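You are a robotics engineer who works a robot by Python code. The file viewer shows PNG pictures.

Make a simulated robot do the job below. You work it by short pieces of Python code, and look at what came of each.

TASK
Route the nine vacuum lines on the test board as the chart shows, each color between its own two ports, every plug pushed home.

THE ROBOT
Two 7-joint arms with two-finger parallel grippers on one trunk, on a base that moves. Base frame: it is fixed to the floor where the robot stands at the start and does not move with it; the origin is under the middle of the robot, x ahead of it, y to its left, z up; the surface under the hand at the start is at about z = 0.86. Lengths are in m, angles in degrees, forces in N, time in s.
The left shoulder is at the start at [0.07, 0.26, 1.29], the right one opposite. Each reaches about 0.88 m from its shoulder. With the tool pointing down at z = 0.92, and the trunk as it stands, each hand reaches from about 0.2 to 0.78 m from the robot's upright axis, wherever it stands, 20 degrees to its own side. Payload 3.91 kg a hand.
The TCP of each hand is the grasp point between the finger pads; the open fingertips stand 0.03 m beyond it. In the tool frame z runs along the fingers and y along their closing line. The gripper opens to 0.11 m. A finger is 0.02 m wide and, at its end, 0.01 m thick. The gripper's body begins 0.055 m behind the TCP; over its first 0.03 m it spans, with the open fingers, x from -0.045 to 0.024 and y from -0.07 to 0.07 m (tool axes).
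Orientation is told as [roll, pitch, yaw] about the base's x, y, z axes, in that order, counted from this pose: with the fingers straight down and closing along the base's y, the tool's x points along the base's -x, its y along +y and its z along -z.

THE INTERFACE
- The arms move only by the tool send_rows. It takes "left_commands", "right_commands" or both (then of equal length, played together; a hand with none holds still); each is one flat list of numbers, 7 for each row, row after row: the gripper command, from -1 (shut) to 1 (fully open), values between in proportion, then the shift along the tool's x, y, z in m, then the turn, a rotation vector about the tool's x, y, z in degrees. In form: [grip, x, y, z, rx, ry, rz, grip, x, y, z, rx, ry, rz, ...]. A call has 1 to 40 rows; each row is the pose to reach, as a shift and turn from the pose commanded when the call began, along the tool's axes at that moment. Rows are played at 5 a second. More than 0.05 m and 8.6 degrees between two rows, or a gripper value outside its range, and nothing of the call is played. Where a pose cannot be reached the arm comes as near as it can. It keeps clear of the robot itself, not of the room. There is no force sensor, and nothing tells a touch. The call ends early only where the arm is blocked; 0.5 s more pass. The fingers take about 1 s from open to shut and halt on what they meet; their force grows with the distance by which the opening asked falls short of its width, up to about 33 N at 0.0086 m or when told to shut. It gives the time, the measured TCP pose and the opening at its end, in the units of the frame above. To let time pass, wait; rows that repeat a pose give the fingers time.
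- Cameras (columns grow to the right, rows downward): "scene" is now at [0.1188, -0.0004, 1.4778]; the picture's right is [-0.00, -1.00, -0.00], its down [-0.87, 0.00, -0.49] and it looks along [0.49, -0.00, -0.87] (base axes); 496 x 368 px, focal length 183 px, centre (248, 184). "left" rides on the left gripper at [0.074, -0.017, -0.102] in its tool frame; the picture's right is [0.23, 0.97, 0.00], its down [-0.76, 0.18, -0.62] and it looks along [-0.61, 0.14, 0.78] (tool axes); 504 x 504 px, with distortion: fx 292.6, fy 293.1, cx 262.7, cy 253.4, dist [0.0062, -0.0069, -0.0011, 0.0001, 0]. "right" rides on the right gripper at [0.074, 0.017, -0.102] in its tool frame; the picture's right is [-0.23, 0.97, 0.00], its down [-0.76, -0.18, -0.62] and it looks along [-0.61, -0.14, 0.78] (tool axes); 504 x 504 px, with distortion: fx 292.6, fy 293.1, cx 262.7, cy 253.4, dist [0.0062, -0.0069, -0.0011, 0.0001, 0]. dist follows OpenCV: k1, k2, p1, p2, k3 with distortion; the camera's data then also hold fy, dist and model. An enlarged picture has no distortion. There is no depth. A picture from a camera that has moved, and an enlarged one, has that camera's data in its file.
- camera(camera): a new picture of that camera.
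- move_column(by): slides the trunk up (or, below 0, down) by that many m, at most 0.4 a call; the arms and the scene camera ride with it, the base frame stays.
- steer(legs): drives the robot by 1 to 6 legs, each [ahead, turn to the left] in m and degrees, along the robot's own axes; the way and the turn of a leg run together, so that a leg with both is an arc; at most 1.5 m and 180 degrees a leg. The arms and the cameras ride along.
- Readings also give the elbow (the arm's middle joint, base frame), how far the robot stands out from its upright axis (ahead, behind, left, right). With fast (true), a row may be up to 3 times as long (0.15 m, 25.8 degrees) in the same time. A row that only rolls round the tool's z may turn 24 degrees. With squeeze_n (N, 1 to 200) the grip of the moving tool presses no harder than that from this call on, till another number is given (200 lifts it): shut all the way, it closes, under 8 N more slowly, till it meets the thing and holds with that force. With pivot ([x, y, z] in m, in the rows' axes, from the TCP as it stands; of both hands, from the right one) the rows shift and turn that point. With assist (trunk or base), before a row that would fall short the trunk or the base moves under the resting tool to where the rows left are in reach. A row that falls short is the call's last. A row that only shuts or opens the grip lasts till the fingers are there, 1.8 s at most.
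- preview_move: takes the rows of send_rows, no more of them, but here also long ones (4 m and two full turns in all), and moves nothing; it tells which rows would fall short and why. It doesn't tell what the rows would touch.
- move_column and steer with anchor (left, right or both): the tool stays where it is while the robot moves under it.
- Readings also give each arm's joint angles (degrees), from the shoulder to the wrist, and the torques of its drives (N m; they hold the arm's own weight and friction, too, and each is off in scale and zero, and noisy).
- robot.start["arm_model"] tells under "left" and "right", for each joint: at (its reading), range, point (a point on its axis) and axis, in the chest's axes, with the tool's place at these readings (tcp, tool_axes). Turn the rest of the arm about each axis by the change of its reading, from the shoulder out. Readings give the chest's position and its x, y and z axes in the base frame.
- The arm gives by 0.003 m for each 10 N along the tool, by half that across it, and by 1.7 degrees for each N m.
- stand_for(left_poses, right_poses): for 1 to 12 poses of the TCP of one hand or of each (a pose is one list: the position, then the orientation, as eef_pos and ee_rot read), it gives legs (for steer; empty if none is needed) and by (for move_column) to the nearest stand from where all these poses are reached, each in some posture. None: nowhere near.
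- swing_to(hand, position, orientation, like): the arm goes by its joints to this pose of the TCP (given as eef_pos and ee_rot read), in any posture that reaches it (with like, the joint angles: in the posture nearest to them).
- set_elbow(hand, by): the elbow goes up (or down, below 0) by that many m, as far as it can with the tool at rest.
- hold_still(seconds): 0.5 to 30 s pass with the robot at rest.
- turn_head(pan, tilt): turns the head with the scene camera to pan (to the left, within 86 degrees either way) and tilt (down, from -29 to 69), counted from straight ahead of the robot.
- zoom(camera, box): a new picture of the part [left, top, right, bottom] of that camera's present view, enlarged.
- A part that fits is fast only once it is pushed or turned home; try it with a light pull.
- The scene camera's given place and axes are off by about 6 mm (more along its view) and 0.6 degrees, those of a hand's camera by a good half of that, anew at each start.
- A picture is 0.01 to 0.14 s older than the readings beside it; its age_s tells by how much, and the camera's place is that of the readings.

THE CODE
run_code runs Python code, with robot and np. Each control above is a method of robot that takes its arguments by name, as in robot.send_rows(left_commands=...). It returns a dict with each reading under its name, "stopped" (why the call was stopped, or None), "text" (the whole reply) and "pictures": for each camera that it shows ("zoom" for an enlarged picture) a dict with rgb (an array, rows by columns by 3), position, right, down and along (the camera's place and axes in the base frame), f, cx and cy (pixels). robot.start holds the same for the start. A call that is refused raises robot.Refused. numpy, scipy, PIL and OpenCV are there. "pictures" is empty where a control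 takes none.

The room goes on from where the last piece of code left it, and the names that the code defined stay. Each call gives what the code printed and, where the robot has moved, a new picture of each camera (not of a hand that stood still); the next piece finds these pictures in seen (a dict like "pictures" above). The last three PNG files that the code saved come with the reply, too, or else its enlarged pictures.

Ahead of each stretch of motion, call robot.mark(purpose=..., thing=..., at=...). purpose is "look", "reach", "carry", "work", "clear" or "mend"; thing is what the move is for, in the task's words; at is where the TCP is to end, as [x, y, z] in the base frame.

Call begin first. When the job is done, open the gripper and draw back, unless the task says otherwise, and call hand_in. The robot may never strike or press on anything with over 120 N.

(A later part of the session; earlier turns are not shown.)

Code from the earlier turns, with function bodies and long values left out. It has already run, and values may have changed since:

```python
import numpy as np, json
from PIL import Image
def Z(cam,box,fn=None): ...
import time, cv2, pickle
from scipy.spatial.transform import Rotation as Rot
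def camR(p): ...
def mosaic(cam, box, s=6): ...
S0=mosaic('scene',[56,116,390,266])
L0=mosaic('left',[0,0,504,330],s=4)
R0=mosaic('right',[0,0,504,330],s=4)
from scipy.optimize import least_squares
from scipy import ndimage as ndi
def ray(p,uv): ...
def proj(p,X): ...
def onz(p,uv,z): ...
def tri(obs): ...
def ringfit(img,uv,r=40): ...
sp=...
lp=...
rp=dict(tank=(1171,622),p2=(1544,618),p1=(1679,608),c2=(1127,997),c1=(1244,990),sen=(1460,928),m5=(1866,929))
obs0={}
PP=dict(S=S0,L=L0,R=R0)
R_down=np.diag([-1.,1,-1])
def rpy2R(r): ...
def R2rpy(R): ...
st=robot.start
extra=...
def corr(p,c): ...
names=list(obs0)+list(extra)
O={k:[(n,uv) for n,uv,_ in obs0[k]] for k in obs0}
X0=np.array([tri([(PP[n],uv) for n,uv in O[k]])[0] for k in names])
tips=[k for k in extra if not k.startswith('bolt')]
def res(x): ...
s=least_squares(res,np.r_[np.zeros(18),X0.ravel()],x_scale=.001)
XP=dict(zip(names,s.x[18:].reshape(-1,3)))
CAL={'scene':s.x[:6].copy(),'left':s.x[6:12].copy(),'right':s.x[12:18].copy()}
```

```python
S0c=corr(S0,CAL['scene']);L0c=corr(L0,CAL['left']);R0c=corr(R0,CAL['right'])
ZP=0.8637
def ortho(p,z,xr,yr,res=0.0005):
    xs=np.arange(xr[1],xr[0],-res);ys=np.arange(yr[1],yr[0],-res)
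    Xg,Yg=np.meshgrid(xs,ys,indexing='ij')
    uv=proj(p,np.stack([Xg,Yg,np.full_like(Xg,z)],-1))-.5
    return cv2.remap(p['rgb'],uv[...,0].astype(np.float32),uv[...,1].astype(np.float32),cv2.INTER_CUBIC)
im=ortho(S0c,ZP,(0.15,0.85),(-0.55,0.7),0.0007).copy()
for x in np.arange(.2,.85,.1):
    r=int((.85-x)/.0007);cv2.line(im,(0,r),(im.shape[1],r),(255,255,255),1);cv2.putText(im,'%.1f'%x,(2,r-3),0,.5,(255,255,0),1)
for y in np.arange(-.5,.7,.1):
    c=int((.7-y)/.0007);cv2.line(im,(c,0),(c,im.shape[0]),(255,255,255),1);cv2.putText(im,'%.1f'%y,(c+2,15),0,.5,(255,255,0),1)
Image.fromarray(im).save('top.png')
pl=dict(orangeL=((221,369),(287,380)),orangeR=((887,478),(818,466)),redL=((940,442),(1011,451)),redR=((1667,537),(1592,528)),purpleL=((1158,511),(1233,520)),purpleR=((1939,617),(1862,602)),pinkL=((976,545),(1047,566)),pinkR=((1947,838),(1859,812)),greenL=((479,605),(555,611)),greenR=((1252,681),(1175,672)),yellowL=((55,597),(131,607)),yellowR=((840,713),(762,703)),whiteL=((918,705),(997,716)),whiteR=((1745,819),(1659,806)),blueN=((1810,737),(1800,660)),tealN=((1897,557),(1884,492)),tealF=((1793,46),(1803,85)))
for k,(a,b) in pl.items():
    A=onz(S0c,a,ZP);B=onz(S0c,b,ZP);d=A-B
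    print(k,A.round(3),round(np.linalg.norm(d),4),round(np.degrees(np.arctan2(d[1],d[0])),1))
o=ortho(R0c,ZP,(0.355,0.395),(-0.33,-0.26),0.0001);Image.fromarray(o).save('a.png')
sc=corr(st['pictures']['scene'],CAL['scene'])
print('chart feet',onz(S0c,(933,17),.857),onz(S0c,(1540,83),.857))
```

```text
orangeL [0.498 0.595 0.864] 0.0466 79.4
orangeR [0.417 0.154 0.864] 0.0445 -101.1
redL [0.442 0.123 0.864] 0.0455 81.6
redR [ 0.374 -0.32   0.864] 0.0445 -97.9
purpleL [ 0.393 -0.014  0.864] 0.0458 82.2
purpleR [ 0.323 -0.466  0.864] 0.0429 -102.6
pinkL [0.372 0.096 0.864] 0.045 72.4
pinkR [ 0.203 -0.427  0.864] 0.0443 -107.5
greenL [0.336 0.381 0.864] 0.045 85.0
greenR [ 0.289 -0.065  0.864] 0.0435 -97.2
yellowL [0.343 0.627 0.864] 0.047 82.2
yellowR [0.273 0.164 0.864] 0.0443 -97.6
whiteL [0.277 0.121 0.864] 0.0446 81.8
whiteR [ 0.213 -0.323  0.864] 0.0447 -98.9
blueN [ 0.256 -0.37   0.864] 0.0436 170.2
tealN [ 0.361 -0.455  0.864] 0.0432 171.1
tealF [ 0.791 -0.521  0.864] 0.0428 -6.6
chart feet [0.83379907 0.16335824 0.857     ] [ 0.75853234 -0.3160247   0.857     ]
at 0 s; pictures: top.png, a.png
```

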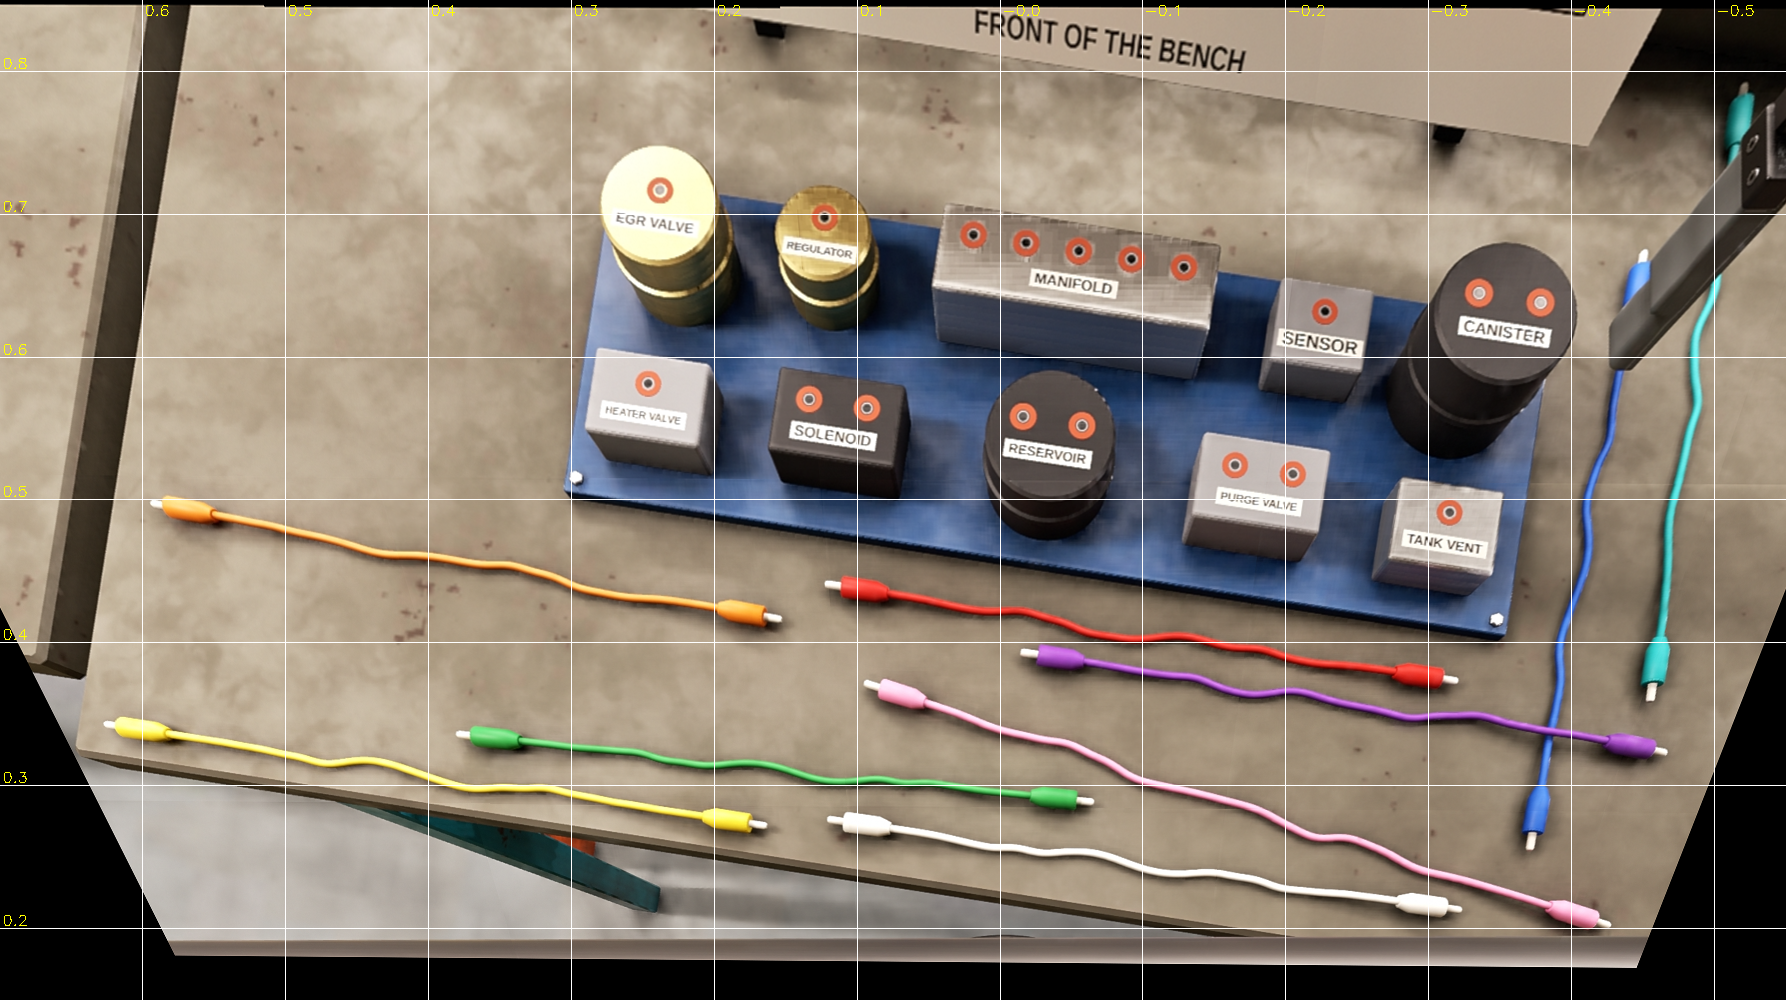

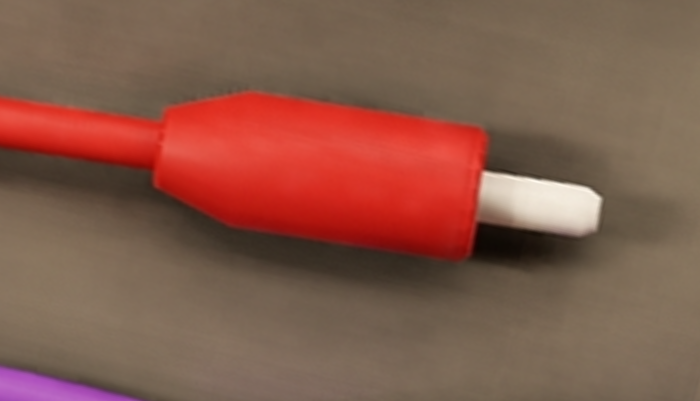

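View /workdir/runs/start0/top.png

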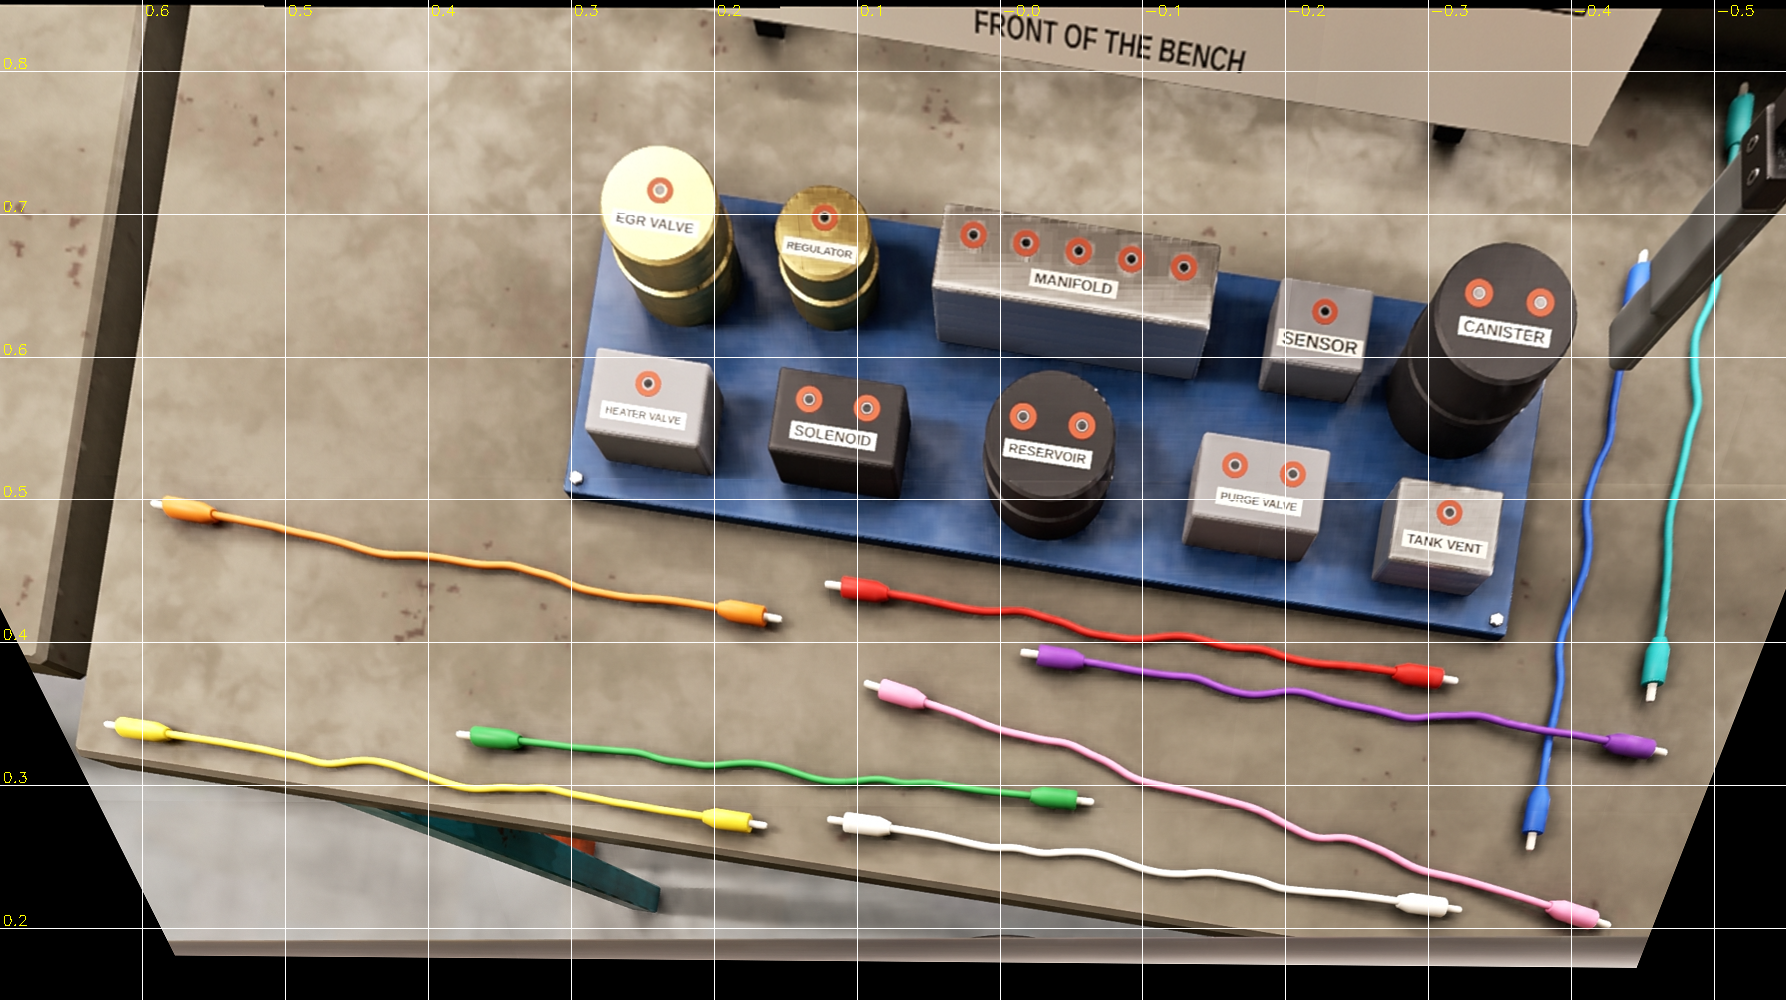

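View /workdir/runs/start0/a.png

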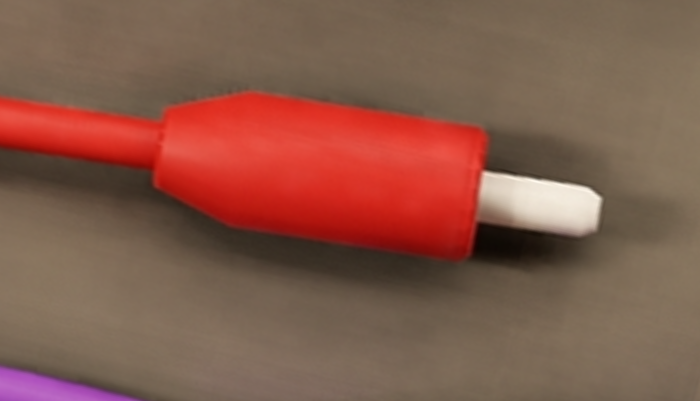

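```python
AM=robot.start['arm_model']
CH=np.array(st['chest position'])
def rod(a,t):
    K=np.array([[0,-a[2],a[1]],[a[2],0,-a[0]],[-a[1],a[0],0]]);return np.eye(3)+np.sin(t)*K+(1-np.cos(t))*K@K
MD={h:dict(at=np.array(m['at']),pt=np.array(m['point']),ax=np.array(m['axis'])/np.linalg.norm(m['axis'],axis=1)[:,None],tcp=np.array(m['tcp']),R=Rot.from_matrix(np.array(m['tool_axes']).T).as_matrix(),lo=np.array(m['range'])[:,0],hi=np.array(m['range'])[:,1]) for h,m in AM.items()}
def fk(h,q,ch=None,full=False):
    m=MD[h];R=np.eye(3);t=(CH if ch is None else ch).copy();P=[];A=[]
    for i in range(7):
        P.append(R@m['pt'][i]+t);A.append(R@m['ax'][i])
        Ri=rod(m['ax'][i],np.radians(q[i]-m['at'][i]))
        t=t+R@(m['pt'][i]-Ri@m['pt'][i]);R=R@Ri
    p=R@m['tcp']+t;Rt=R@m['R']
    return (p,Rt,np.array(P),np.array(A)) if full else (p,Rt)
def ik(h,p,R,q0,ch=None,n=60,cen=0.0):
    m=MD[h];q=np.array(q0,float);mid=(m['lo']+m['hi'])/2;half=(m['hi']-m['lo'])/2
    for it in range(n):
        pp,RR,P,A=fk(h,q,ch,True)
        e=np.r_[p-pp,0.3*Rot.from_matrix(R@RR.T).as_rotvec()]
        J=np.r_[np.cross(A,pp-P).T,0.3*A.T]
        u=(q-mid)/half
        w=1/(1+30*u**8)
        Jp=(w[:,None]*J.T)@np.linalg.inv((J*w)@J.T+1e-5*np.eye(6))
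        dq=Jp@e
        if cen and it<n-8: dq+=(np.eye(7)-Jp@J)@(-cen*w*u**5/half*100)
        mx=np.abs(dq).max()
        if mx>.3:dq*=.3/mx
        q=np.clip(q+np.degrees(dq),m['lo'],m['hi'])
        if not cen and np.linalg.norm(e)<1e-4:break
    pp,RR=fk(h,q,ch);err=np.linalg.norm(np.r_[p-pp,0.3*Rot.from_matrix(R@RR.T).as_rotvec()])
    return q,err,min((q-m['lo']).min(),(m['hi']-q).min())
Zu=np.array([0,0,1.])
def dirv(deg): return np.array([np.cos(np.radians(deg)),np.sin(np.radians(deg)),0])
def Rtool(az,t):
    # az: heading of the tool's +x (camera side); t>0: fingers tilt toward az (grasp), t<0: away (insertion)
    d=dirv(az);t=np.radians(t);z=np.sin(t)*d-np.cos(t)*Zu;x=np.cos(t)*d+np.sin(t)*Zu
    return np.stack([x,np.cross(z,x),z],1)
rng=np.random.default_rng(0)
def iks(h,p,R,ch=None,n=8):
    out=[]
    for i in range(n):
        q0=MD[h]['at'] if i==0 else MD[h]['lo']+(MD[h]['hi']-MD[h]['lo'])*rng.uniform(.15,.85,7)
        q,e,mg=ik(h,p,R,q0,ch,cen=.3)
        if e<5e-4: out.append((mg,q))
    out.sort(key=lambda a:-a[0]);return out
PL={}
for k,(a,b) in pl.items():
    A=onz(S0c,a,ZP);B=onz(S0c,b,ZP);d=A-B;PL[k]=(A,np.degrees(np.arctan2(d[1],d[0])))
PL['blueF']=(XP['blueF'],-10.)
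def gpose(tip,az,a=55,back=0.026,dz=0.0055):
    R=Rtool(az,a);A=tip-back*dirv(az)-dz*Zu
    return A+0.01*R[:,0]-0.03*R[:,2],R
t0=time.time()
for k,(tip,az) in PL.items():
    p,R=gpose(tip,az)
    for h in ('left','right'):
        o=iks(h,p,R,n=6)
        print(k,h,(round(o[0][0]),o[0][1].round().tolist(),fk(h,o[0][1],None,True)[2][3].round(2).tolist()) if o else None)
print(time.time()-t0)
```

```text
orangeL left (10, [37.0, 52.0, -77.0, 92.0, 55.0, -105.0, -104.0], [0.23, 0.54, 1.09])
orangeL right None
orangeR left (27, [65.0, 51.0, -102.0, 98.0, -30.0, 28.0, -145.0], [0.3, 0.54, 1.18])
orangeR right None
redL left None
redL right (43, [45.0, 20.0, -78.0, 99.0, -33.0, -18.0, -129.0], [0.33, -0.36, 1.04])
redR left (14, [55.0, -9.0, -92.0, 72.0, -31.0, -6.0, -128.0], [0.37, 0.17, 1.08])
redR right None
purpleL left None
purpleL right (29, [31.0, 39.0, -61.0, 115.0, -41.0, -14.0, -135.0], [0.24, -0.48, 1.03])
purpleR left None
purpleR right None
pinkL left None
pinkL right (28, [22.0, 23.0, -61.0, 116.0, -36.0, -38.0, -136.0], [0.22, -0.38, 0.96])
pinkR left None
pinkR right None
greenL left None
greenL right (6, [43.0, -17.0, -88.0, 73.0, -24.0, -27.0, -130.0], [0.31, -0.12, 1.03])
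greenR left (25, [38.0, 31.0, -80.0, 119.0, -38.0, -18.0, -135.0], [0.28, 0.43, 1.03])
greenR right None
yellowL left (11, [12.0, -12.0, 39.0, 114.0, 64.0, -37.0, 143.0], [0.17, 0.2, 0.93])
yellowL right None
yellowR left (21, [34.0, 66.0, -77.0, 122.0, -34.0, 9.0, -151.0], [0.18, 0.59, 1.14])
yellowR right None
whiteL left None
whiteL right (23, [10.0, 17.0, -55.0, 121.0, -47.0, -43.0, -143.0], [0.15, -0.35, 0.93])
whiteR left (14, [39.0, -9.0, -93.0, 93.0, -30.0, -31.0, -131.0], [0.3, 0.17, 1.0])
whiteR right None
blueN left None
blueN right None
tealN left None
tealN right None
tealF left None
tealF right (26, [46.0, 3.0, 56.0, 51.0, -9.0, -44.0, 135.0], [0.35, -0.31, 1.04])
blueF left None
blueF right (53, [31.0, 53.0, -54.0, 91.0, -5.0, -42.0, -103.0], [0.21, -0.55, 1.09])
11.737901449203491
at 0 s; pictures: none, as the robot has not moved
```

```python
def brod(a,t):
    K=np.array([[0,-a[2],a[1]],[a[2],0,-a[0]],[-a[1],a[0],0]])
    return np.eye(3)+np.sin(t)[:,None,None]*K+(1-np.cos(t))[:,None,None]*(K@K)
def bfk(h,q):
    m=MD[h];N=len(q);R=np.tile(np.eye(3),(N,1,1));t=np.zeros((N,3));P=[];A=[]
    for i in range(7):
        P.append(R@m['pt'][i]+t);A.append(R@m['ax'][i])
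        Ri=brod(m['ax'][i],np.radians(q[:,i]-m['at'][i]))
        t=t+np.einsum('nij,nj->ni',R,m['pt'][i]-Ri@m['pt'][i]);R=R@Ri
    return R@m['tcp']+t,R@m['R'],np.stack(P,1),np.stack(A,1)
def bik(h,p,R,q,n=50,cen=.3):
    # p in chest frame
    m=MD[h];q=q.copy();mid=(m['lo']+m['hi'])/2;half=(m['hi']-m['lo'])/2
    for it in range(n+1):
        pp,RR,P,A=bfk(h,q)
        e=np.c_[p-pp,0.3*Rot.from_matrix(R@RR.transpose(0,2,1)).as_rotvec()]
        if it==n:break
        J=np.concatenate([np.cross(A,pp[:,None]-P),0.3*A],2).transpose(0,2,1)
        u=(q-mid)/half;w=1/(1+20*u**8)
        JW=J*w[:,None,:]
        Jp=JW.transpose(0,2,1)@np.linalg.inv(JW@J.transpose(0,2,1)+1e-5*np.eye(6))
        dq=np.einsum('nij,nj->ni',Jp,e)
        if cen and it<n-6: dq+=np.einsum('nij,nj->ni',np.eye(7)-Jp@J,-cen*w*u**5/half*100)
        mx=np.abs(dq).max(1,keepdims=True);dq*=np.minimum(1,.35/(mx+1e-9))
        q=np.clip(q+np.degrees(dq),m['lo'],m['hi'])
    return q,np.linalg.norm(e,axis=1),np.minimum(q-m['lo'],m['hi']-q).min(1),P
def scan(h,poses,ch=CH,ns=10,head=0):
    Rb=Rot.from_euler('z',head,degrees=True).as_matrix()
    p=np.repeat(np.array([Rb.T@(a-ch) for a,b in poses]),ns,0);R=np.repeat(np.array([Rb.T@b for a,b in poses]),ns,0)
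    q0=MD[h]['lo']+(MD[h]['hi']-MD[h]['lo'])*rng.uniform(.08,.92,(len(p),7));q0[::ns]=MD[h]['at']
    q,e,mg,P=bik(h,p,R,q0)
    ok=(e<1e-3)&(P[:,3,2]+ch[2]>0.98)
    sc=np.where(ok,mg,-1).reshape(-1,ns);b=sc.argmax(1);idx=np.arange(len(poses))*ns+b
    return sc.max(1),q[idx],P[idx]@Rb.T+ch
FL=np.diag([-1.,-1,1])
t0=time.time()
for dz in (0,0.12):
  print('trunk',dz,'  cols: left U45 U55 D45 | right U45 U55 D45')
  out={}
  for h in ('left','right'):
    poses=[]
    for k,(tip,az) in PL.items():
        for a,f in ((45,0),(55,0),(45,1)):
            p,R=gpose(tip,az,a);poses.append((p,R@FL if f else R))
    out[h]=scan(h,poses,CH+[0,0,dz],ns=16)[0].reshape(-1,3)
  for i,k in enumerate(PL): print('%8s'%k,out['left'][i].round().astype(int),out['right'][i].round().astype(int))
print(time.time()-t0)
```

```text
trunk 0   cols: left U45 U55 D45 | right U45 U55 D45
 orangeL [14 12 15] [-1 -1 -1]
 orangeR [29 31 40] [-1 -1 -1]
    redL [-1 -1 -1] [40 44 40]
    redR [ 9 14  9] [ 1 -1 -1]
 purpleL [-1 -1 -1] [26 29 27]
 purpleR [-1 -1 -1] [ 0 -1  0]
   pinkL [-1 -1 -1] [27 27 27]
   pinkR [-1 -1 -1] [ 0 -1  0]
  greenL [-1 -1 -1] [1 6 1]
  greenR [23 25 23] [-1 -1 -1]
 yellowL [15 11 16] [-1 -1 -1]
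 yellowR [16 22 16] [-1 -1 -1]
  whiteL [-1 -1 -1] [-1 22 22]
  whiteR [ 9 15  9] [2 0 2]
   blueN [-1 -1 -1] [11 12 -1]
   tealN [-1 -1 -1] [ 1 -1 11]
   tealF [-1 -1 -1] [42 49 43]
   blueF [-1 -1 -1] [56 53 55]
trunk 0.12   cols: left U45 U55 D45 | right U45 U55 D45
 orangeL [35 31 34] [-1 -1 -1]
 orangeR [24 25 48] [-1 -1 -1]
    redL [-1  0 -1] [36 38 36]
    redR [3 6 3] [ 3 -1  3]
 purpleL [-1 -1 -1] [35 36 47]
 purpleR [-1 -1 -1] [4 0 4]
   pinkL [-1 -1 -1] [43 34 43]
   pinkR [-1 -1 -1] [ 0 -1  0]
  greenL [ 0 -1  0] [-1  1 -1]
  greenR [32 31 43] [-1 -1 -1]
 yellowL [31 24 31] [-1 -1 -1]
 yellowR [14 14 36] [-1 -1 -1]
  whiteL [-1 -1 -1] [33 14 41]
  whiteR [10 14 10] [ 0 -1  0]
   blueN [-1 -1 -1] [17 11 17]
   tealN [-1 -1 -1] [4 0 2]
   tealF [-1 -1 -1] [-1 -1 -1]
   blueF [-1 -1 -1] [66 66 66]
2.6564786434173584
at 0 s; pictures: none, as the robot has not moved
```

```python
ports=list(sp)
def plug_in_tool(a=55,back=0.026,dz=0.0055):
    p,R=gpose(np.zeros(3),0,a,back,dz);return R.T@(-p),R.T@dirv(0)
def ipose(tip,az,a=55):
    R=Rtool(az,a-90);tp,_=plug_in_tool(a);return tip-R@tp,R
azs=np.arange(60,301,15)
for dz in (0.0,0.1):
 for h in ('left','right'):
  print(h,dz,'   ',' '.join('%3d'%a for a in azs))
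  poses=[ipose(XP[k],az) for k in ports for az in azs]
  sc=scan(h,poses,CH+[0,0,dz],ns=10)[0].reshape(len(ports),-1)
  for k,r in zip(ports,sc): print('%10s'%k,'  ',' '.join('  .' if v<0 else '%3d'%v for v in r))
```

```text
left 0.0      60  75  90 105 120 135 150 165 180 195 210 225 240 255 270 285 300
       egr      7  16  29  29  36  42  38  27  24  21  15  14   9   4   .   4   .
       reg      4  29  31  33  38  31  29  27  24  19  16  10   4   1   4   .   .
        m1      8  26  36  40  30  27  28  17  20  17  11   7   5   1   .   .   .
        m2      8  23  32  31  33  31  25  22  16  15  12   8   2   .   .   .   .
        m3      6  19  28  32  30  31  23  21  15  11   7   3   .   .   .   .   .
        m4      .  15  24  28  29  28  24  17  12   8   4   .   .   .   .   .   .
        m5      .  11  19  24  25  23  16  11   8   4   .   .   .   .   .   .   .
       sen      .   .   1   7   9   8   4   0   .   .   .   .   .   .   .   .   .
        c1      .   .   .   .   .   .   .   .   .   .   .   .   .   .   .   .   .
        c2      .   .   .   .   .   .   .   .   .   .   .   .   .   .   .   .   .
      heat     24  29  30  32  32  34  24  26   9  14  13  11   9   8   6   3   .
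        s1     30  33  33  32  35  30  27  14  14  14  11   9   7   5   2   .   .
        s2     32  31  29  30  35  30  27   6  13  13  10   6   3   0   .   .   .
        r1     31  30  33  31  37  26  19   0   9   3   .   .   .   .   .   .   .
        r2     29  34  31  34  29  29  17   5   9   3   .   .   .   .   .   .   .
        p1     15  21   .  25  23  18  11  10   8   4   .   .   .   .   .   .   .
        p2      9  15  19  19  18  14   6   6   3   .   .   .   .   .   .   .   .
      tank      .   .   1   3   1   .   .   .   .   .   .   .   .   .   .   .   .
right 0.0      60  75  90 105 120 135 150 165 180 195 210 225 240 255 270 285 300
       egr      .   .   .   .   .   .   .   .   .   .   .   1   .   .   .   .   .
       reg      .   .   .   .   .   .   .   3   8  13  18  21  22  20  13   .   .
        m1      .   .   .   .   2   7  10  17  17  16  24  33  32  33  31  22   7
        m2      .   .   .   2   4   6  11  16  21  16  21  34  24  41  32  28  11
        m3      .   .   2   0   1   4   9  15  21  18  23  32  32  36  27  17  16
        m4      .   3   0   .   2   3   8  14  20  24   2  31  30  31  33  31  19
        m5      2   0   0   .   5   1   7  14  19  28  27  35  44  39  37  29  21
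       sen      4   0   1   .   9   7  16  17  17  31  39  33  43  33  32  29  19
        c1      .   2   .   8  10  12   6  11  21  29  33  36  36  28  30  20  15
        c2      .   2   6   8   6  11   .   1  26  30  29  32  34  27  29  26  12
      heat      .   .   .   .   .   .   .   .   .   .   3   7  10  10   2   .   .
        s1      .   .   .   .   .   .   2   6  10  13   9  24  27  28  27  22  14
        s2      .   .   .   .   .   .   3   8  14  18  21  28  15  33  33  28  21
        r1      .   .   .   .   .   .   2   7   9   .  17  27  35   .  31  34  33
        r2      .   .   .   .   .   .   .   .  16  14  21  28  28  37  31  38  35
        p1      2   6   .   7   .   9   .   4  13   6  18  21  26  31  28  36  26
        p2      5   7   7   .   .   .   9   7  12  14  16  21  26  28  28  37  28
      tank      .   7   7   7   .   4   6   .   8  12  16  22  28  35  30  28  27
left 0.1      60  75  90 105 120 135 150 165 180 195 210 225 240 255 270 285 300
       egr      .  12  30  31  40  41  44  43  39  36  30  25  21  13  17   .   .
       reg      .  18  34  36  38  44  44  40  36  33  28  22  17  10   .   .   .
        m1      .  17  29  36  39  30  34  30  28  22  17   9   3   .   .   .   .
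        m2      .  15  26  32  33  35  33  29  23  18  10   5   .   .   .   .   .
        m3      .  12  21  28  30  31  27  16  12  12   7   .   .   .   .   .   .
        m4      .   6  18  24  26  24  23  20  14   8   2   .   .   .   .   .   .
        m5      .   .  12  19  22  21  19  10  10   3   .   .   .   .   .   .   .
       sen      .   .   .   .   4   5   2   .   .   .   .   .   .   .   .   .   .
        c1      .   .   .   .   .   .   .   .   .   .   .   .   .   .   .   .   .
        c2      .   .   .   .   .   .   .   .   .   .   .   .   .   .   .   .   .
      heat     25  26  36  45  50  42  35  38  38  32  22  13   9   7   4   2   2
        s1     24  33  39  35  46  42  39  32  34  23  15   9   5   2   .   6   0
        s2     27  38  43  46  33  30  40  36  31  21   9   6   3   .   .   .   4
        r1     29  35  29  35  43  37  31  30  25  17  10   3   2   1   .   .   .
        r2     24  32  33  38  38  36  31  27  24  17  11   7   3   .   .   .   .
        p1      8  17  22  22  24  22  18  13   7   4   .   .   .   .   .   .   .
        p2      2  11  16  19  10  16  10   7   4   .   .   .   .   .   .   .   .
      tank      .   .   .   1   1   .   .   .   .   .   .   .   .   .   .   .   .
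right 0.1      60  75  90 105 120 135 150 165 180 195 210 225 240 255 270 285 300
       egr      .   .   .   .   .   .   .   .   .   .   .   .   .   .   .   .   .
       reg      .   .   .   .   .   .   .   .   7  12  16  16  18  12   .   .   .
        m1      .   .   .   .   .   5  10  18  23  27  32  35  35  32  25  11   .
        m2      .   .   .   .   3  12  17  22  28  34  35  40   8  29  31  20   .
        m3      .   .   .   3   8  17  21  20  31  38  40  38  41  32  36  25  11
        m4      .   .   0  11  14  18  24  31  36  35  42  31  38  37  34  30  10
        m5      .   .   .  11  11  16  22  32  23  38  39  33  45  32  30  33  11
       sen     11   9   6   8  12  18  27  37  38  35  39  39  29  39  27  32  14
        c1      6   2   7   1   7  15  23  30  25  36  42  49  38  36  31  27  13
        c2      5   .   5   3  12  15  25  31  34  40  44  31  36  30  29  28   8
      heat      .   .   .   .   .   .   .   .   .   .   4   7   8   5   .   .   .
        s1      .   .   .   .   .   .   1   7  13  17  21  25  26  26  23  17   7
        s2      .   .   .   .   .   1   6  14  18  23  27  31  32  32  29  24  14
        r1      .   0   .   .   .   4  10  17  25  33  30  38  44  33  32  40  32
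        r2      .   .   .   .   .   3   9  16  26  34  28  39  34  36  34  36  34
        p1      0   2   .   .   6   4  12  22  31  30  30  31  31  44  33  29  28
        p2      .   6   5   .   6   .  14  24  28  27  30  33  38  38  44  29  29
      tank      8   7   .   7   4  11  22  25  25  27  29  34  40  46  34  28  27
at 0 s; pictures: none, as the robot has not moved
```

```python
azs=np.arange(0,360,15)
for h in ('left','right'):
  print(h,'         ',' '.join('%3d'%a for a in azs))
  pts=[(x,y) for x in (0.3,0.42,0.55) for y in (0.45,0.3,0.15,0,-0.15,-0.3,-0.45)]
  poses=[gpose(np.array([x,y,ZP]),az,52) for x,y in pts for az in azs]
  sc=scan(h,poses,CH+[0,0,0.05],ns=10)[0].reshape(len(pts),-1)
  for k,r in zip(pts,sc): print('%5.2f %5.2f'%k,'  ',' '.join('  .' if v<0 else '%3d'%v for v in r))
```

```text
left             0  15  30  45  60  75  90 105 120 135 150 165 180 195 210 225 240 255 270 285 300 315 330 345
 0.30  0.45     21  17  10   4  11   2   .   .   0   2   8   4   .   3   5  11   .  14   9  18  33  41  35  28
 0.30  0.30      1   .   8  10   0   .   .   0   1   .   6   8   7  11  12   2   0  10  16  22  27  22  18  14
 0.30  0.15      .  16   6   .   .   .   .   .   .   1   6   .  12   .   0  10  17  17  22  21  17  12   .   .
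 0.30  0.00     12   1   .   .   .   .   .   .   .   .   .   .   8   3   9  20  23  30  27  21  18   .  13  21
 0.30 -0.15      1   .   .   .   .   .   .   .   .   .   .   .   .   .  11  23  31  36  37  33  23  17  15   6
 0.30 -0.30      .   .   .   .   .   .   .   .   .   .   .   .   .   .   .   .   7  14  17  17  14   5   .   .
 0.30 -0.45      .   .   .   .   .   .   .   .   .   .   .   .   .   .   .   .   .   .   .   .   .   .   .   .
 0.42  0.45     28  23  14  18   7   2   .   .   1   .  13   0   .   .   .   0   6  16  16  26  36  47  41  34
 0.42  0.30     17   3   7   6   0   .   .   .   .   .   8   .   .   .   4  15  10  14  24  31  37  31  25  21
 0.42  0.15     14  13   3   .   .   .   .   .   .   .   .   .   .   0   0   6  13  24  27  36  29  23  20  12
 0.42  0.00     10   1   .   .   .   .   .   .   .   .   .   .   0   .   8  14  22  35  38  36  30  27  13  19
 0.42 -0.15      8   2   .   .   .   .   .   .   .   .   .   .   .   .   .  12  24  32  37  38  37  31  21  11
 0.42 -0.30      .   .   .   .   .   .   .   .   .   .   .   .   .   .   .   .   .   7  14  15  14   9   1   .
 0.42 -0.45      .   .   .   .   .   .   .   .   .   .   .   .   .   .   .   .   .   .   .   .   .   .   .   .
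 0.55  0.45     41  39  39  19  17   9   3   1   8   .   .   .   .   .   .   .   .   .   .  29  39  50  56  47
 0.55  0.30     33  25  23  12   4   0   .   .   5   .   .   .   .   .   .   .   .  17  23  32  44  49  41  36
 0.55  0.15     28  23  11   4   0   .   .   .   .   .   .   .   .   .   .   .  12  23  33  41  45  41  36  35
 0.55  0.00     30   0  11   7   0   .   .   .   .   .   .   .   .   .   .   .  16  29  41  48  51  45  43  39
 0.55 -0.15      9   0   .   .   .   .   .   .   .   .   .   .   .   .   .   .   .  17  27  32  32  30  25  17
 0.55 -0.30      .   .   .   .   .   .   .   .   .   .   .   .   .   .   .   .   .   .   .   6   8   5   .   .
 0.55 -0.45      .   .   .   .   .   .   .   .   .   .   .   .   .   .   .   .   .   .   .   .   .   .   .   .
right             0  15  30  45  60  75  90 105 120 135 150 165 180 195 210 225 240 255 270 285 300 315 330 345
 0.30  0.45      .   .   .   .   .   .   .   .   .   .   .   .   .   .   .   .   .   .   .   .   .   .   .   .
 0.30  0.30      .   .   .   7  13  17  17  14   7   .   .   .   .   .   .   .   .   .   .   .   .   .   .   .
 0.30  0.15      .   7  12  18  26  32  35  35  28  18  11   .   .   .   .   .   .   .   .   .   .   .   .   .
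 0.30  0.00     12  19  17   5  13  21  26  27  19  21  11   2   .   .   .   .   .   .   .   .   .   .   .   1
 0.30 -0.15     13   3   .  14  17  21  24  19  10   0   2   9  13  10   6   3   .   .   .   .   .   .   6  16
 0.30 -0.30      1  14  18  22  26  21  13  10   1   9  14   .   .   8   6   .   2   .   .   .   0   9   7   .
 0.30 -0.45     22  28  35  40  33  18   9  16  18  12   4   4  11   4   4   2   0   .   .   .  11   4  10  18
 0.42  0.45      .   .   .   .   .   .   .   .   .   .   .   .   .   .   .   .   .   .   .   .   .   .   .   .
 0.42  0.30      .   .   1   8  14  15  14   7   .   .   .   .   .   .   .   .   .   .   .   .   .   .   .   .
 0.42  0.15      7  13  13  30  24  38  37  32  24  11   .   .   .   .   .   .   .   .   .   .   .   .   .   .
 0.42  0.00      9  14  13  25  30  36  34  34  27  14   8   0   0   .   .   .   .   .   .   .   .   .   .   0
 0.42 -0.15      .   0  21  23  29  31  33  25   8   9  15   0   .   .   .   .   .   .   .   .   .   .   .  13
 0.42 -0.30      4  21  25  31  39  21  23  12  11  14   4   .   .   0   8   .   .   .   .   .   0   .   .  13
 0.42 -0.45     28  34  41  34  32  23  10  16  11   0   .   .   .   .   0   5   0   0   0   1   8  18  17  25
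 0.55  0.45      .   .   .   .   .   .   .   .   .   .   .   .   .   .   .   .   .   .   .   .   .   .   .   .
 0.55  0.30      .   .   .   5   5   6   .   .   .   .   .   .   .   .   .   .   .   .   .   .   .   .   .   .
 0.55  0.15      4  17  25  30  32  32  27  17   .   .   .   .   .   .   .   .   .   .   .   .   .   .   .   0
 0.55  0.00     30  39  43  45  48  42  38  28  17   .   .   .   .   .   .   .   .   .   .   .   1   7  11  19
 0.55 -0.15     12  35  36  42  49  35  32  24  13   .   .   .   .   .   .   .   .   .   0   .   0   5  13  23
 0.55 -0.30     34  36  41  49  44  30  27  16   .   .   .   .   .   .   .   .   5   3   .   .   5   6  24  26
 0.55 -0.45     42  48  56  51  15  25   .   .   .   .   .   .   .   .   .   .  15   4   4  10  18  31  19  39
at 0 s; pictures: none, as the robot has not moved
```

```python
hard=['purpleR','pinkR','whiteR','redR','greenL','tealN','blueN','tealF','blueF']
for head in (0,-15,-30,20):
 for dz in (-0.1,0.0,0.13):
  print('head',head,'dz',dz,' a=30,40,52  left|right')
  out={}
  for h in ('left','right'):
    poses=[gpose(*PL[k],a) for k in hard for a in (30,40,52)]
    out[h]=scan(h,poses,CH+[0,0,dz],ns=30,head=head)[0].reshape(-1,3).round().astype(int)
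  print('   '+'; '.join('%s %s|%s'%(k,','.join(map(str,out['left'][i])).replace('-1','.'),','.join(map(str,out['right'][i])).replace('-1','.')) for i,k in enumerate(hard)))
```

```text
head 0 dz -0.1  a=30,40,52  left|right
   purpleR .,.,.|4,0,.; pinkR .,.,.|.,.,.; whiteR .,.,8|.,.,.; redR .,6,13|11,7,2; greenL 0,1,0|.,.,4; tealN .,.,.|7,5,10; blueN .,.,.|9,10,8; tealF .,.,.|34,47,58; blueF .,.,.|34,39,43
head 0 dz 0.0  a=30,40,52  left|right
   purpleR .,.,.|6,0,.; pinkR .,.,.|0,0,.; whiteR .,5,13|1,2,1; redR .,6,12|9,4,0; greenL 2,0,.|.,.,5; tealN .,.,.|13,15,.; blueN .,.,.|15,13,10; tealF .,.,.|17,36,47; blueF .,.,.|43,52,54
head 0 dz 0.13  a=30,40,52  left|right
   purpleR .,.,.|11,7,2; pinkR .,.,.|8,3,0; whiteR 1,7,12|4,0,.; redR .,.,4|10,5,.; greenL 9,2,.|.,.,.; tealN .,.,.|17,2,1; blueN .,.,.|23,19,13; tealF .,.,.|.,.,.; blueF .,.,.|55,62,64
head -15 dz -0.1  a=30,40,52  left|right
   purpleR .,.,6|8,3,0; pinkR .,.,7|.,1,1; whiteR 2,10,19|.,3,0; redR 16,23,30|13,9,0; greenL .,.,.|.,.,.; tealN .,.,.|10,8,.; blueN .,.,.|15,12,7; tealF .,.,.|.,.,35; blueF .,.,.|35,40,53
head -15 dz 0.0  a=30,40,52  left|right
   purpleR .,.,4|9,3,.; pinkR .,1,8|3,0,.; whiteR 7,16,24|7,5,.; redR 17,23,29|10,5,.; greenL 1,.,.|.,.,.; tealN .,.,.|12,1,.; blueN .,.,.|16,13,7; tealF .,.,.|.,.,.; blueF .,.,.|40,51,58
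head -15 dz 0.13  a=30,40,52  left|right
   purpleR .,.,.|10,6,0; pinkR .,.,4|8,2,.; whiteR 12,19,23|5,0,.; redR 14,20,24|11,3,.; greenL 12,4,.|.,.,.; tealN .,.,.|6,8,.; blueN .,.,.|16,14,.; tealF .,.,.|.,.,.; blueF .,.,.|21,39,44
head -30 dz -0.1  a=30,40,52  left|right
   purpleR 10,17,24|11,7,1; pinkR 6,13,21|12,9,4; whiteR 13,20,20|6,.,.; redR 32,33,30|5,.,.; greenL .,.,.|.,.,.; tealN .,.,.|.,.,.; blueN .,.,.|15,11,.; tealF .,.,.|.,.,.; blueF .,.,.|21,31,38
head -30 dz 0.0  a=30,40,52  left|right
   purpleR 9,17,23|11,.,.; pinkR 8,15,22|8,4,.; whiteR 18,28,31|6,.,.; redR 33,40,42|4,.,.; greenL 0,2,.|.,.,.; tealN .,.,.|1,0,.; blueN .,.,.|16,10,.; tealF .,.,.|.,.,.; blueF .,.,.|14,26,33
head -30 dz 0.13  a=30,40,52  left|right
   purpleR 2,10,15|13,9,6; pinkR 8,14,19|8,3,.; whiteR 25,30,34|6,0,.; redR 32,37,41|10,7,6; greenL 18,10,0|.,.,.; tealN .,.,.|.,.,.; blueN .,.,.|11,7,0; tealF .,.,.|.,.,.; blueF .,.,.|.,.,.
head 20 dz -0.1  a=30,40,52  left|right
   purpleR .,.,.|.,.,2; pinkR .,.,.|.,.,.; whiteR .,.,.|.,.,.; redR .,.,.|.,1,0; greenL 11,8,2|9,16,23; tealN .,.,.|28,20,8; blueN .,.,.|7,14,15; tealF .,.,.|36,49,62; blueF .,.,.|32,34,30
head 20 dz 0.0  a=30,40,52  left|right
   purpleR .,.,.|10,12,6; pinkR .,.,.|.,0,.; whiteR .,.,.|.,.,0; redR .,.,.|6,2,0; greenL 9,4,.|11,18,24; tealN .,.,.|6,3,11; blueN .,.,.|17,11,8; tealF .,.,.|49,62,68; blueF .,.,.|49,44,42
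head 20 dz 0.13  a=30,40,52  left|right
   purpleR .,.,.|17,10,7; pinkR .,.,.|17,7,4; whiteR .,.,.|6,2,0; redR .,.,.|12,7,3; greenL 10,6,1|10,16,20; tealN .,.,.|20,16,3; blueN .,.,.|27,23,20; tealF .,.,.|11,31,36; blueF .,.,.|66,64,65
at 0 s; pictures: none, as the robot has not moved
```

```python
CAMT={}
for h,sg in (('left',-1),('right',1)):
    Rc=np.array([[-sg*.228,.9736,0],[-.7617,-sg*.1786,-.6228],[-.6065,-sg*.1418,.7823]]).T
    Rc=Rot.from_matrix(Rc).as_matrix()
    CAMT[h]=dict(position=np.array([.074,sg*.0173,-.1017]),right=Rc[:,0],down=Rc[:,1],along=Rc[:,2])
def toolcam(h,p):
    q=dict(p);q.update(CAMT[h]);return corr(q,CAL[h])
def ony(p,uv,y):
    d=ray(p,uv);return p['position']+d*(y-p['position'][1])/d[1]
Lt=toolcam('left',L0);Rt_=toolcam('right',R0)
for uv,y in (((1455,869),.055),((1396,980),.055),((1524,1319),.055),((1670,1290),.055),((584,686),-.055),((586,827),-.055),((392,1150),-.055),((270,1130),-.055)): print('L',ony(Lt,uv,y).round(4))
for uv,y in (((607,871),-.055),((667,981),-.055),((1457,687),.055),((1457,828),.055)): print('R',ony(Rt_,uv,y).round(4))
p,R=gpose(*PL['yellowL'],52)
print(p,R2rpy(R))
Rc=rpy2R(st['left_ee_rot']);pc=np.array(st['left_eef_pos'])
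rows=[]
for s_ in np.linspace(0,1,9)[1:]:
    Ri=Rtool(180+262*s_,52*s_);pi=pc+(p+[0,0,.08]-pc)*s_
    rows+=[0.]+list(Rc.T@(pi-pc))+list(Rot.from_matrix(Rc.T@Ri).as_rotvec(degrees=True))
r=robot.preview_move(left_commands=[float(v) for v in rows]);print(r)
print(robot.stand_for(left_poses=[list(map(float,np.r_[p,R2rpy(R)]))]))
```

```text
L [0.009  0.055  0.0261]
L [-0.0094  0.055   0.0259]
L [-0.0104  0.055  -0.0296]
L [ 0.0082  0.055  -0.0399]
L [ 0.0077 -0.055   0.0284]
L [-0.0118 -0.055   0.0285]
L [-0.0124 -0.055  -0.0283]
L [ 0.0055 -0.055  -0.0433]
R [ 0.0099 -0.055   0.0242]
R [-0.0083 -0.055   0.0241]
R [0.0041 0.055  0.0363]
R [-0.0172  0.055   0.0371]
[0.33717623 0.58440536 0.88454995] [  0.          52.         -97.79176328]
{'stopped': None, 'text': 'left hand would fall short: row 5, 6, 7, 8 (row 5: joint 3, 4 at its end (1 is at the shoulder); short by 0.05 m and 22.0 degrees; another posture of the arm reaches the last pose; with assist the robot looks for a place from which the rows are in reach)', 'left hand would fall short': 'row 5, 6, 7, 8 (row 5: joint 3, 4 at its end (1 is at the shoulder); short by 0.05 m and 22.0 degrees; another posture of the arm reaches the last pose; with assist the robot looks for a place from which the rows are in reach)', 'pictures': {}}
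{'stopped': None, 'text': 'legs: []\nby: 0.0', 'legs': [], 'by': 0.0, 'pictures': {}}
at 0 s; pictures: scene
```

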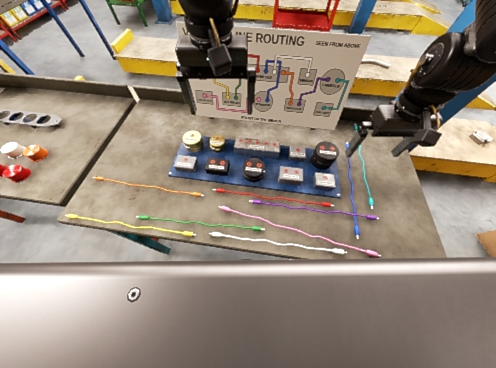

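```python
def family(h,p,R,ch=CH,N=300,cen=0.0,step=12):
    q0=MD[h]['lo']+(MD[h]['hi']-MD[h]['lo'])*rng.uniform(.03,.97,(N,7))
    q,e,mg,P=bik(h,np.tile(p-ch,(N,1)),np.tile(R,(N,1,1)),q0,n=60,cen=cen)
    ok=np.where((e<5e-4)&(mg>1))[0];ok=ok[np.argsort(-mg[ok])];keep=[]
    for i in ok:
        if all(np.abs(q[i]-q[j]).max()>step for j in keep):keep.append(i)
    keep.sort(key=lambda i:P[i,3,2])
    for i in keep: print('  ',round(mg[i]),q[i].round().astype(int),'elbow',(P[i,3]+ch).round(2))
for dz in (0,0.1):
    print('yellowL',dz);family('left',*gpose(*PL['yellowL'],52),CH+[0,0,dz],step=20)
    print('s1 lean 135');family('left',*ipose(XP['s1'],135,52),CH+[0,0,dz],step=20)
    print('yellowR');family('left',*gpose(*PL['yellowR'],52),CH+[0,0,dz],step=20)
print('redL right');family('right',*gpose(*PL['redL'],52),step=20)
print('m2 right 240');family('right',*ipose(XP['m2'],240,52),step=20)
```

```text
yellowL 0
   14 [ 12  -9  37 114  70 -41 139] elbow [0.17 0.22 0.93]
   3 [  -6   27   23  113  -81 -109  -38] elbow [0.06 0.45 0.96]
   3 [ 26 -20  60 115  49 -36 132] elbow [0.24 0.16 0.97]
   10 [ -11   36   14  114  -61 -105  -44] elbow [0.04 0.49 0.99]
   12 [ -14   45    3  116  -36 -103  -52] elbow [0.03 0.53 1.03]
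   13 [ -13   59  -19  117    1 -102  -66] elbow [0.05 0.58 1.08]
   13 [  -3   66  -40  116   24 -102  -75] elbow [0.08 0.6  1.11]
   12 [  11   69  -62  116   42 -103  -81] elbow [0.11 0.6  1.14]
   10 [  29   70  -88  115   57 -105  -87] elbow [0.15 0.61 1.15]
   9 [  43   69 -108  114   69 -106  -90] elbow [0.18 0.6  1.16]
   2 [  56   65 -128  113   82 -109  -94] elbow [0.21 0.59 1.17]
   11 [ 76 -12 136 116 -13 -31 110] elbow [0.43 0.2  1.17]
s1 lean 135
   6 [  19   -4  -18  112   71 -109  -90] elbow [0.22 0.23 0.94]
   9 [  16  -13   -5  114   47 -106  -82] elbow [0.2  0.17 0.95]
   2 [ 38  28 -34 111 -82 -41  87] elbow [0.3  0.42 1.04]
   18 [ 48  37 -55 113 -66 -37  92] elbow [0.32 0.47 1.09]
   30 [ 60  41 -75 114 -53 -33  96] elbow [0.34 0.49 1.14]
   30 [ 73  41 -95 114 -41 -31 100] elbow [0.36 0.49 1.2 ]
   29 [  86   38 -116  115  -28  -29  105] elbow [0.38 0.47 1.26]
   11 [  98   31 -136  115  -13  -28  110] elbow [0.4  0.44 1.31]
yellowR
   17 [   4   52  -27  123  -67    3 -152] elbow [0.11 0.55 1.05]
   20 [  15   61  -48  124  -52    4 -151] elbow [0.14 0.58 1.1 ]
   20 [  30   65  -69  124  -40    5 -149] elbow [0.17 0.59 1.13]
   20 [  44   66  -90  124  -31    6 -148] elbow [0.2  0.59 1.16]
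   20 [  59   65 -111  124  -21    6 -147] elbow [0.23 0.59 1.19]
   10 [  76   59 -137  124   -7    6 -146] elbow [0.27 0.58 1.22]
yellowL 0.1
   10 [  9 -13  45  97  47 -31 162] elbow [0.15 0.2  1.02]
   2 [  -5   19   -6   92   82  -56 -170] elbow [0.07 0.38 1.03]
   3 [ 21 -20  67  99  32 -25 152] elbow [0.21 0.16 1.05]
   10 [  4  50 -28  93 -74 -93   4] elbow [0.12 0.54 1.14]
   3 [ 50 -20 113 100   1 -21 129] elbow [0.34 0.16 1.14]
   23 [  1  53 -29  97 -54 -92 -13] elbow [0.1  0.55 1.15]
   5 [  14   54  -75   92   79  -93 -110] elbow [0.14 0.55 1.15]
   23 [ -1  55 -33  99 -32 -92 -29] elbow [0.09 0.56 1.16]
   23 [ 10  56 -68  96  59 -92 -94] elbow [0.12 0.56 1.16]
   24 [  0  58 -43 100  -2 -91 -50] elbow [0.09 0.57 1.17]
   23 [  5  58 -58  98  35 -92 -76] elbow [0.11 0.57 1.17]
   11 [ 62 -12 135 100 -16 -22 118] elbow [0.39 0.21 1.19]
   7 [  67   42 -139   93  -77  -51   71] elbow [0.33 0.5  1.25]
s1 lean 135
   8 [ 16   9  -5  97 -76 -55  43] elbow [0.2  0.32 1.04]
   21 [ 22  23 -26  99 -63 -46  54] elbow [0.23 0.39 1.07]
   33 [ 31  32 -47 101 -51 -39  64] elbow [0.26 0.44 1.12]
   42 [ 45  38 -71 102 -38 -34  74] elbow [0.3  0.47 1.17]
   41 [ 61  39 -97 103 -26 -30  83] elbow [0.34 0.47 1.23]
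   27 [  74   35 -120  103  -13  -28   92] elbow [0.38 0.46 1.29]
   5 [  86   26 -142  103    1  -28  103] elbow [0.41 0.41 1.34]
yellowR
   1 [   4   47  -36  104  -61    3 -171] elbow [0.11 0.53 1.12]
   6 [  14   54  -56  105  -46    7 -166] elbow [0.15 0.55 1.16]
   10 [  27   57  -77  106  -34    9 -162] elbow [0.18 0.56 1.19]
   14 [  42   57 -101  107  -20   11 -158] elbow [0.22 0.56 1.21]
   20 [  57   54 -126  107   -5   11 -152] elbow [0.26 0.55 1.24]
redL right
   7 [  19   -2  -23   94  -77  -41 -150] elbow [ 0.22 -0.24  0.94]
   23 [  28   10  -45   97  -61  -30 -140] elbow [ 0.27 -0.3   0.97]
   41 [  41   18  -69   99  -43  -23 -130] elbow [ 0.32 -0.35  1.02]
   43 [  54   20  -90  100  -28  -18 -121] elbow [ 0.37 -0.36  1.08]
   37 [  67   18 -110  101  -12  -16 -111] elbow [ 0.41 -0.35  1.14]
   16 [  79   11 -131  101    5  -15 -101] elbow [ 0.43 -0.31  1.2 ]
m2 right 240
   6 [ 49   9 -31  76 -78 -40  55] elbow [ 0.37 -0.3   1.06]
   16 [ 56  16 -51  79 -68 -27  64] elbow [ 0.39 -0.34  1.1 ]
   29 [ 67  21 -73  82 -55 -16  75] elbow [ 0.41 -0.37  1.16]
   45 [ 80  22 -98  84 -39  -8  87] elbow [ 0.43 -0.37  1.22]
   28 [  90   18 -119   86  -24   -3   98] elbow [ 0.44 -0.35  1.28]
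   3 [ 101    9 -144   87   -2    0  113] elbow [ 0.44 -0.3   1.34]
at 0 s; pictures: none, as the robot has not moved
```

```python
HL=corr(mosaic('scene',[165,0,265,125]),CAL['scene']);HR=corr(mosaic('scene',[340,20,496,170]),CAL['scene'])
def boxedges(lo,hi):
    c=np.array([[x,y,z] for x in (lo[0],hi[0]) for y in (lo[1],hi[1]) for z in (lo[2],hi[2])])
    return [(c[i],c[j]) for i in range(8) for j in range(i+1,8) if bin(i^j).count('1')==1]
def drawhand(P,h):
    im=P['rgb'].copy();Rt=rpy2R(st[h+'_ee_rot']);pt=np.array(st[h+'_eef_pos'])
    def ln(a,b,c):
        u=proj(P,np.array([Rt@a+pt,Rt@b+pt]));cv2.line(im,tuple(int(v) for v in u[0]),tuple(int(v) for v in u[1]),c,1)
    for a,b in boxedges((-.045,-.055,-.085),(.024,.055,-.055)):ln(a,b,(0,255,0))
    for s_ in (1,-1):
        for a,b in boxedges((-.01,s_*.055,-.04),(.01,s_*.065,.03)):ln(a,b,(255,255,0))
    C=CAMT[h];Rc=camR(C)
    for a,b in boxedges((-.016,-.016,-.04),(.016,.016,0)):ln(Rc@a+C['position'],Rc@b+C['position'],(255,0,0))
    for z in (-.135,-.19):
        t=np.linspace(0,2*np.pi,25);c=np.c_[.04*np.cos(t),.04*np.sin(t),np.full(25,z)]
        for i in range(24):ln(c[i],c[i+1],(0,200,255))
    return np.concatenate([np.clip(P['rgb'].astype(float)**.7*5.27,0,255).astype(np.uint8),im],1)
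Image.fromarray(drawhand(HL,'left')).save('a.png');Image.fromarray(drawhand(HR,'right')).save('b.png')
```

```text
at 0 s; pictures: a.png, b.png
```

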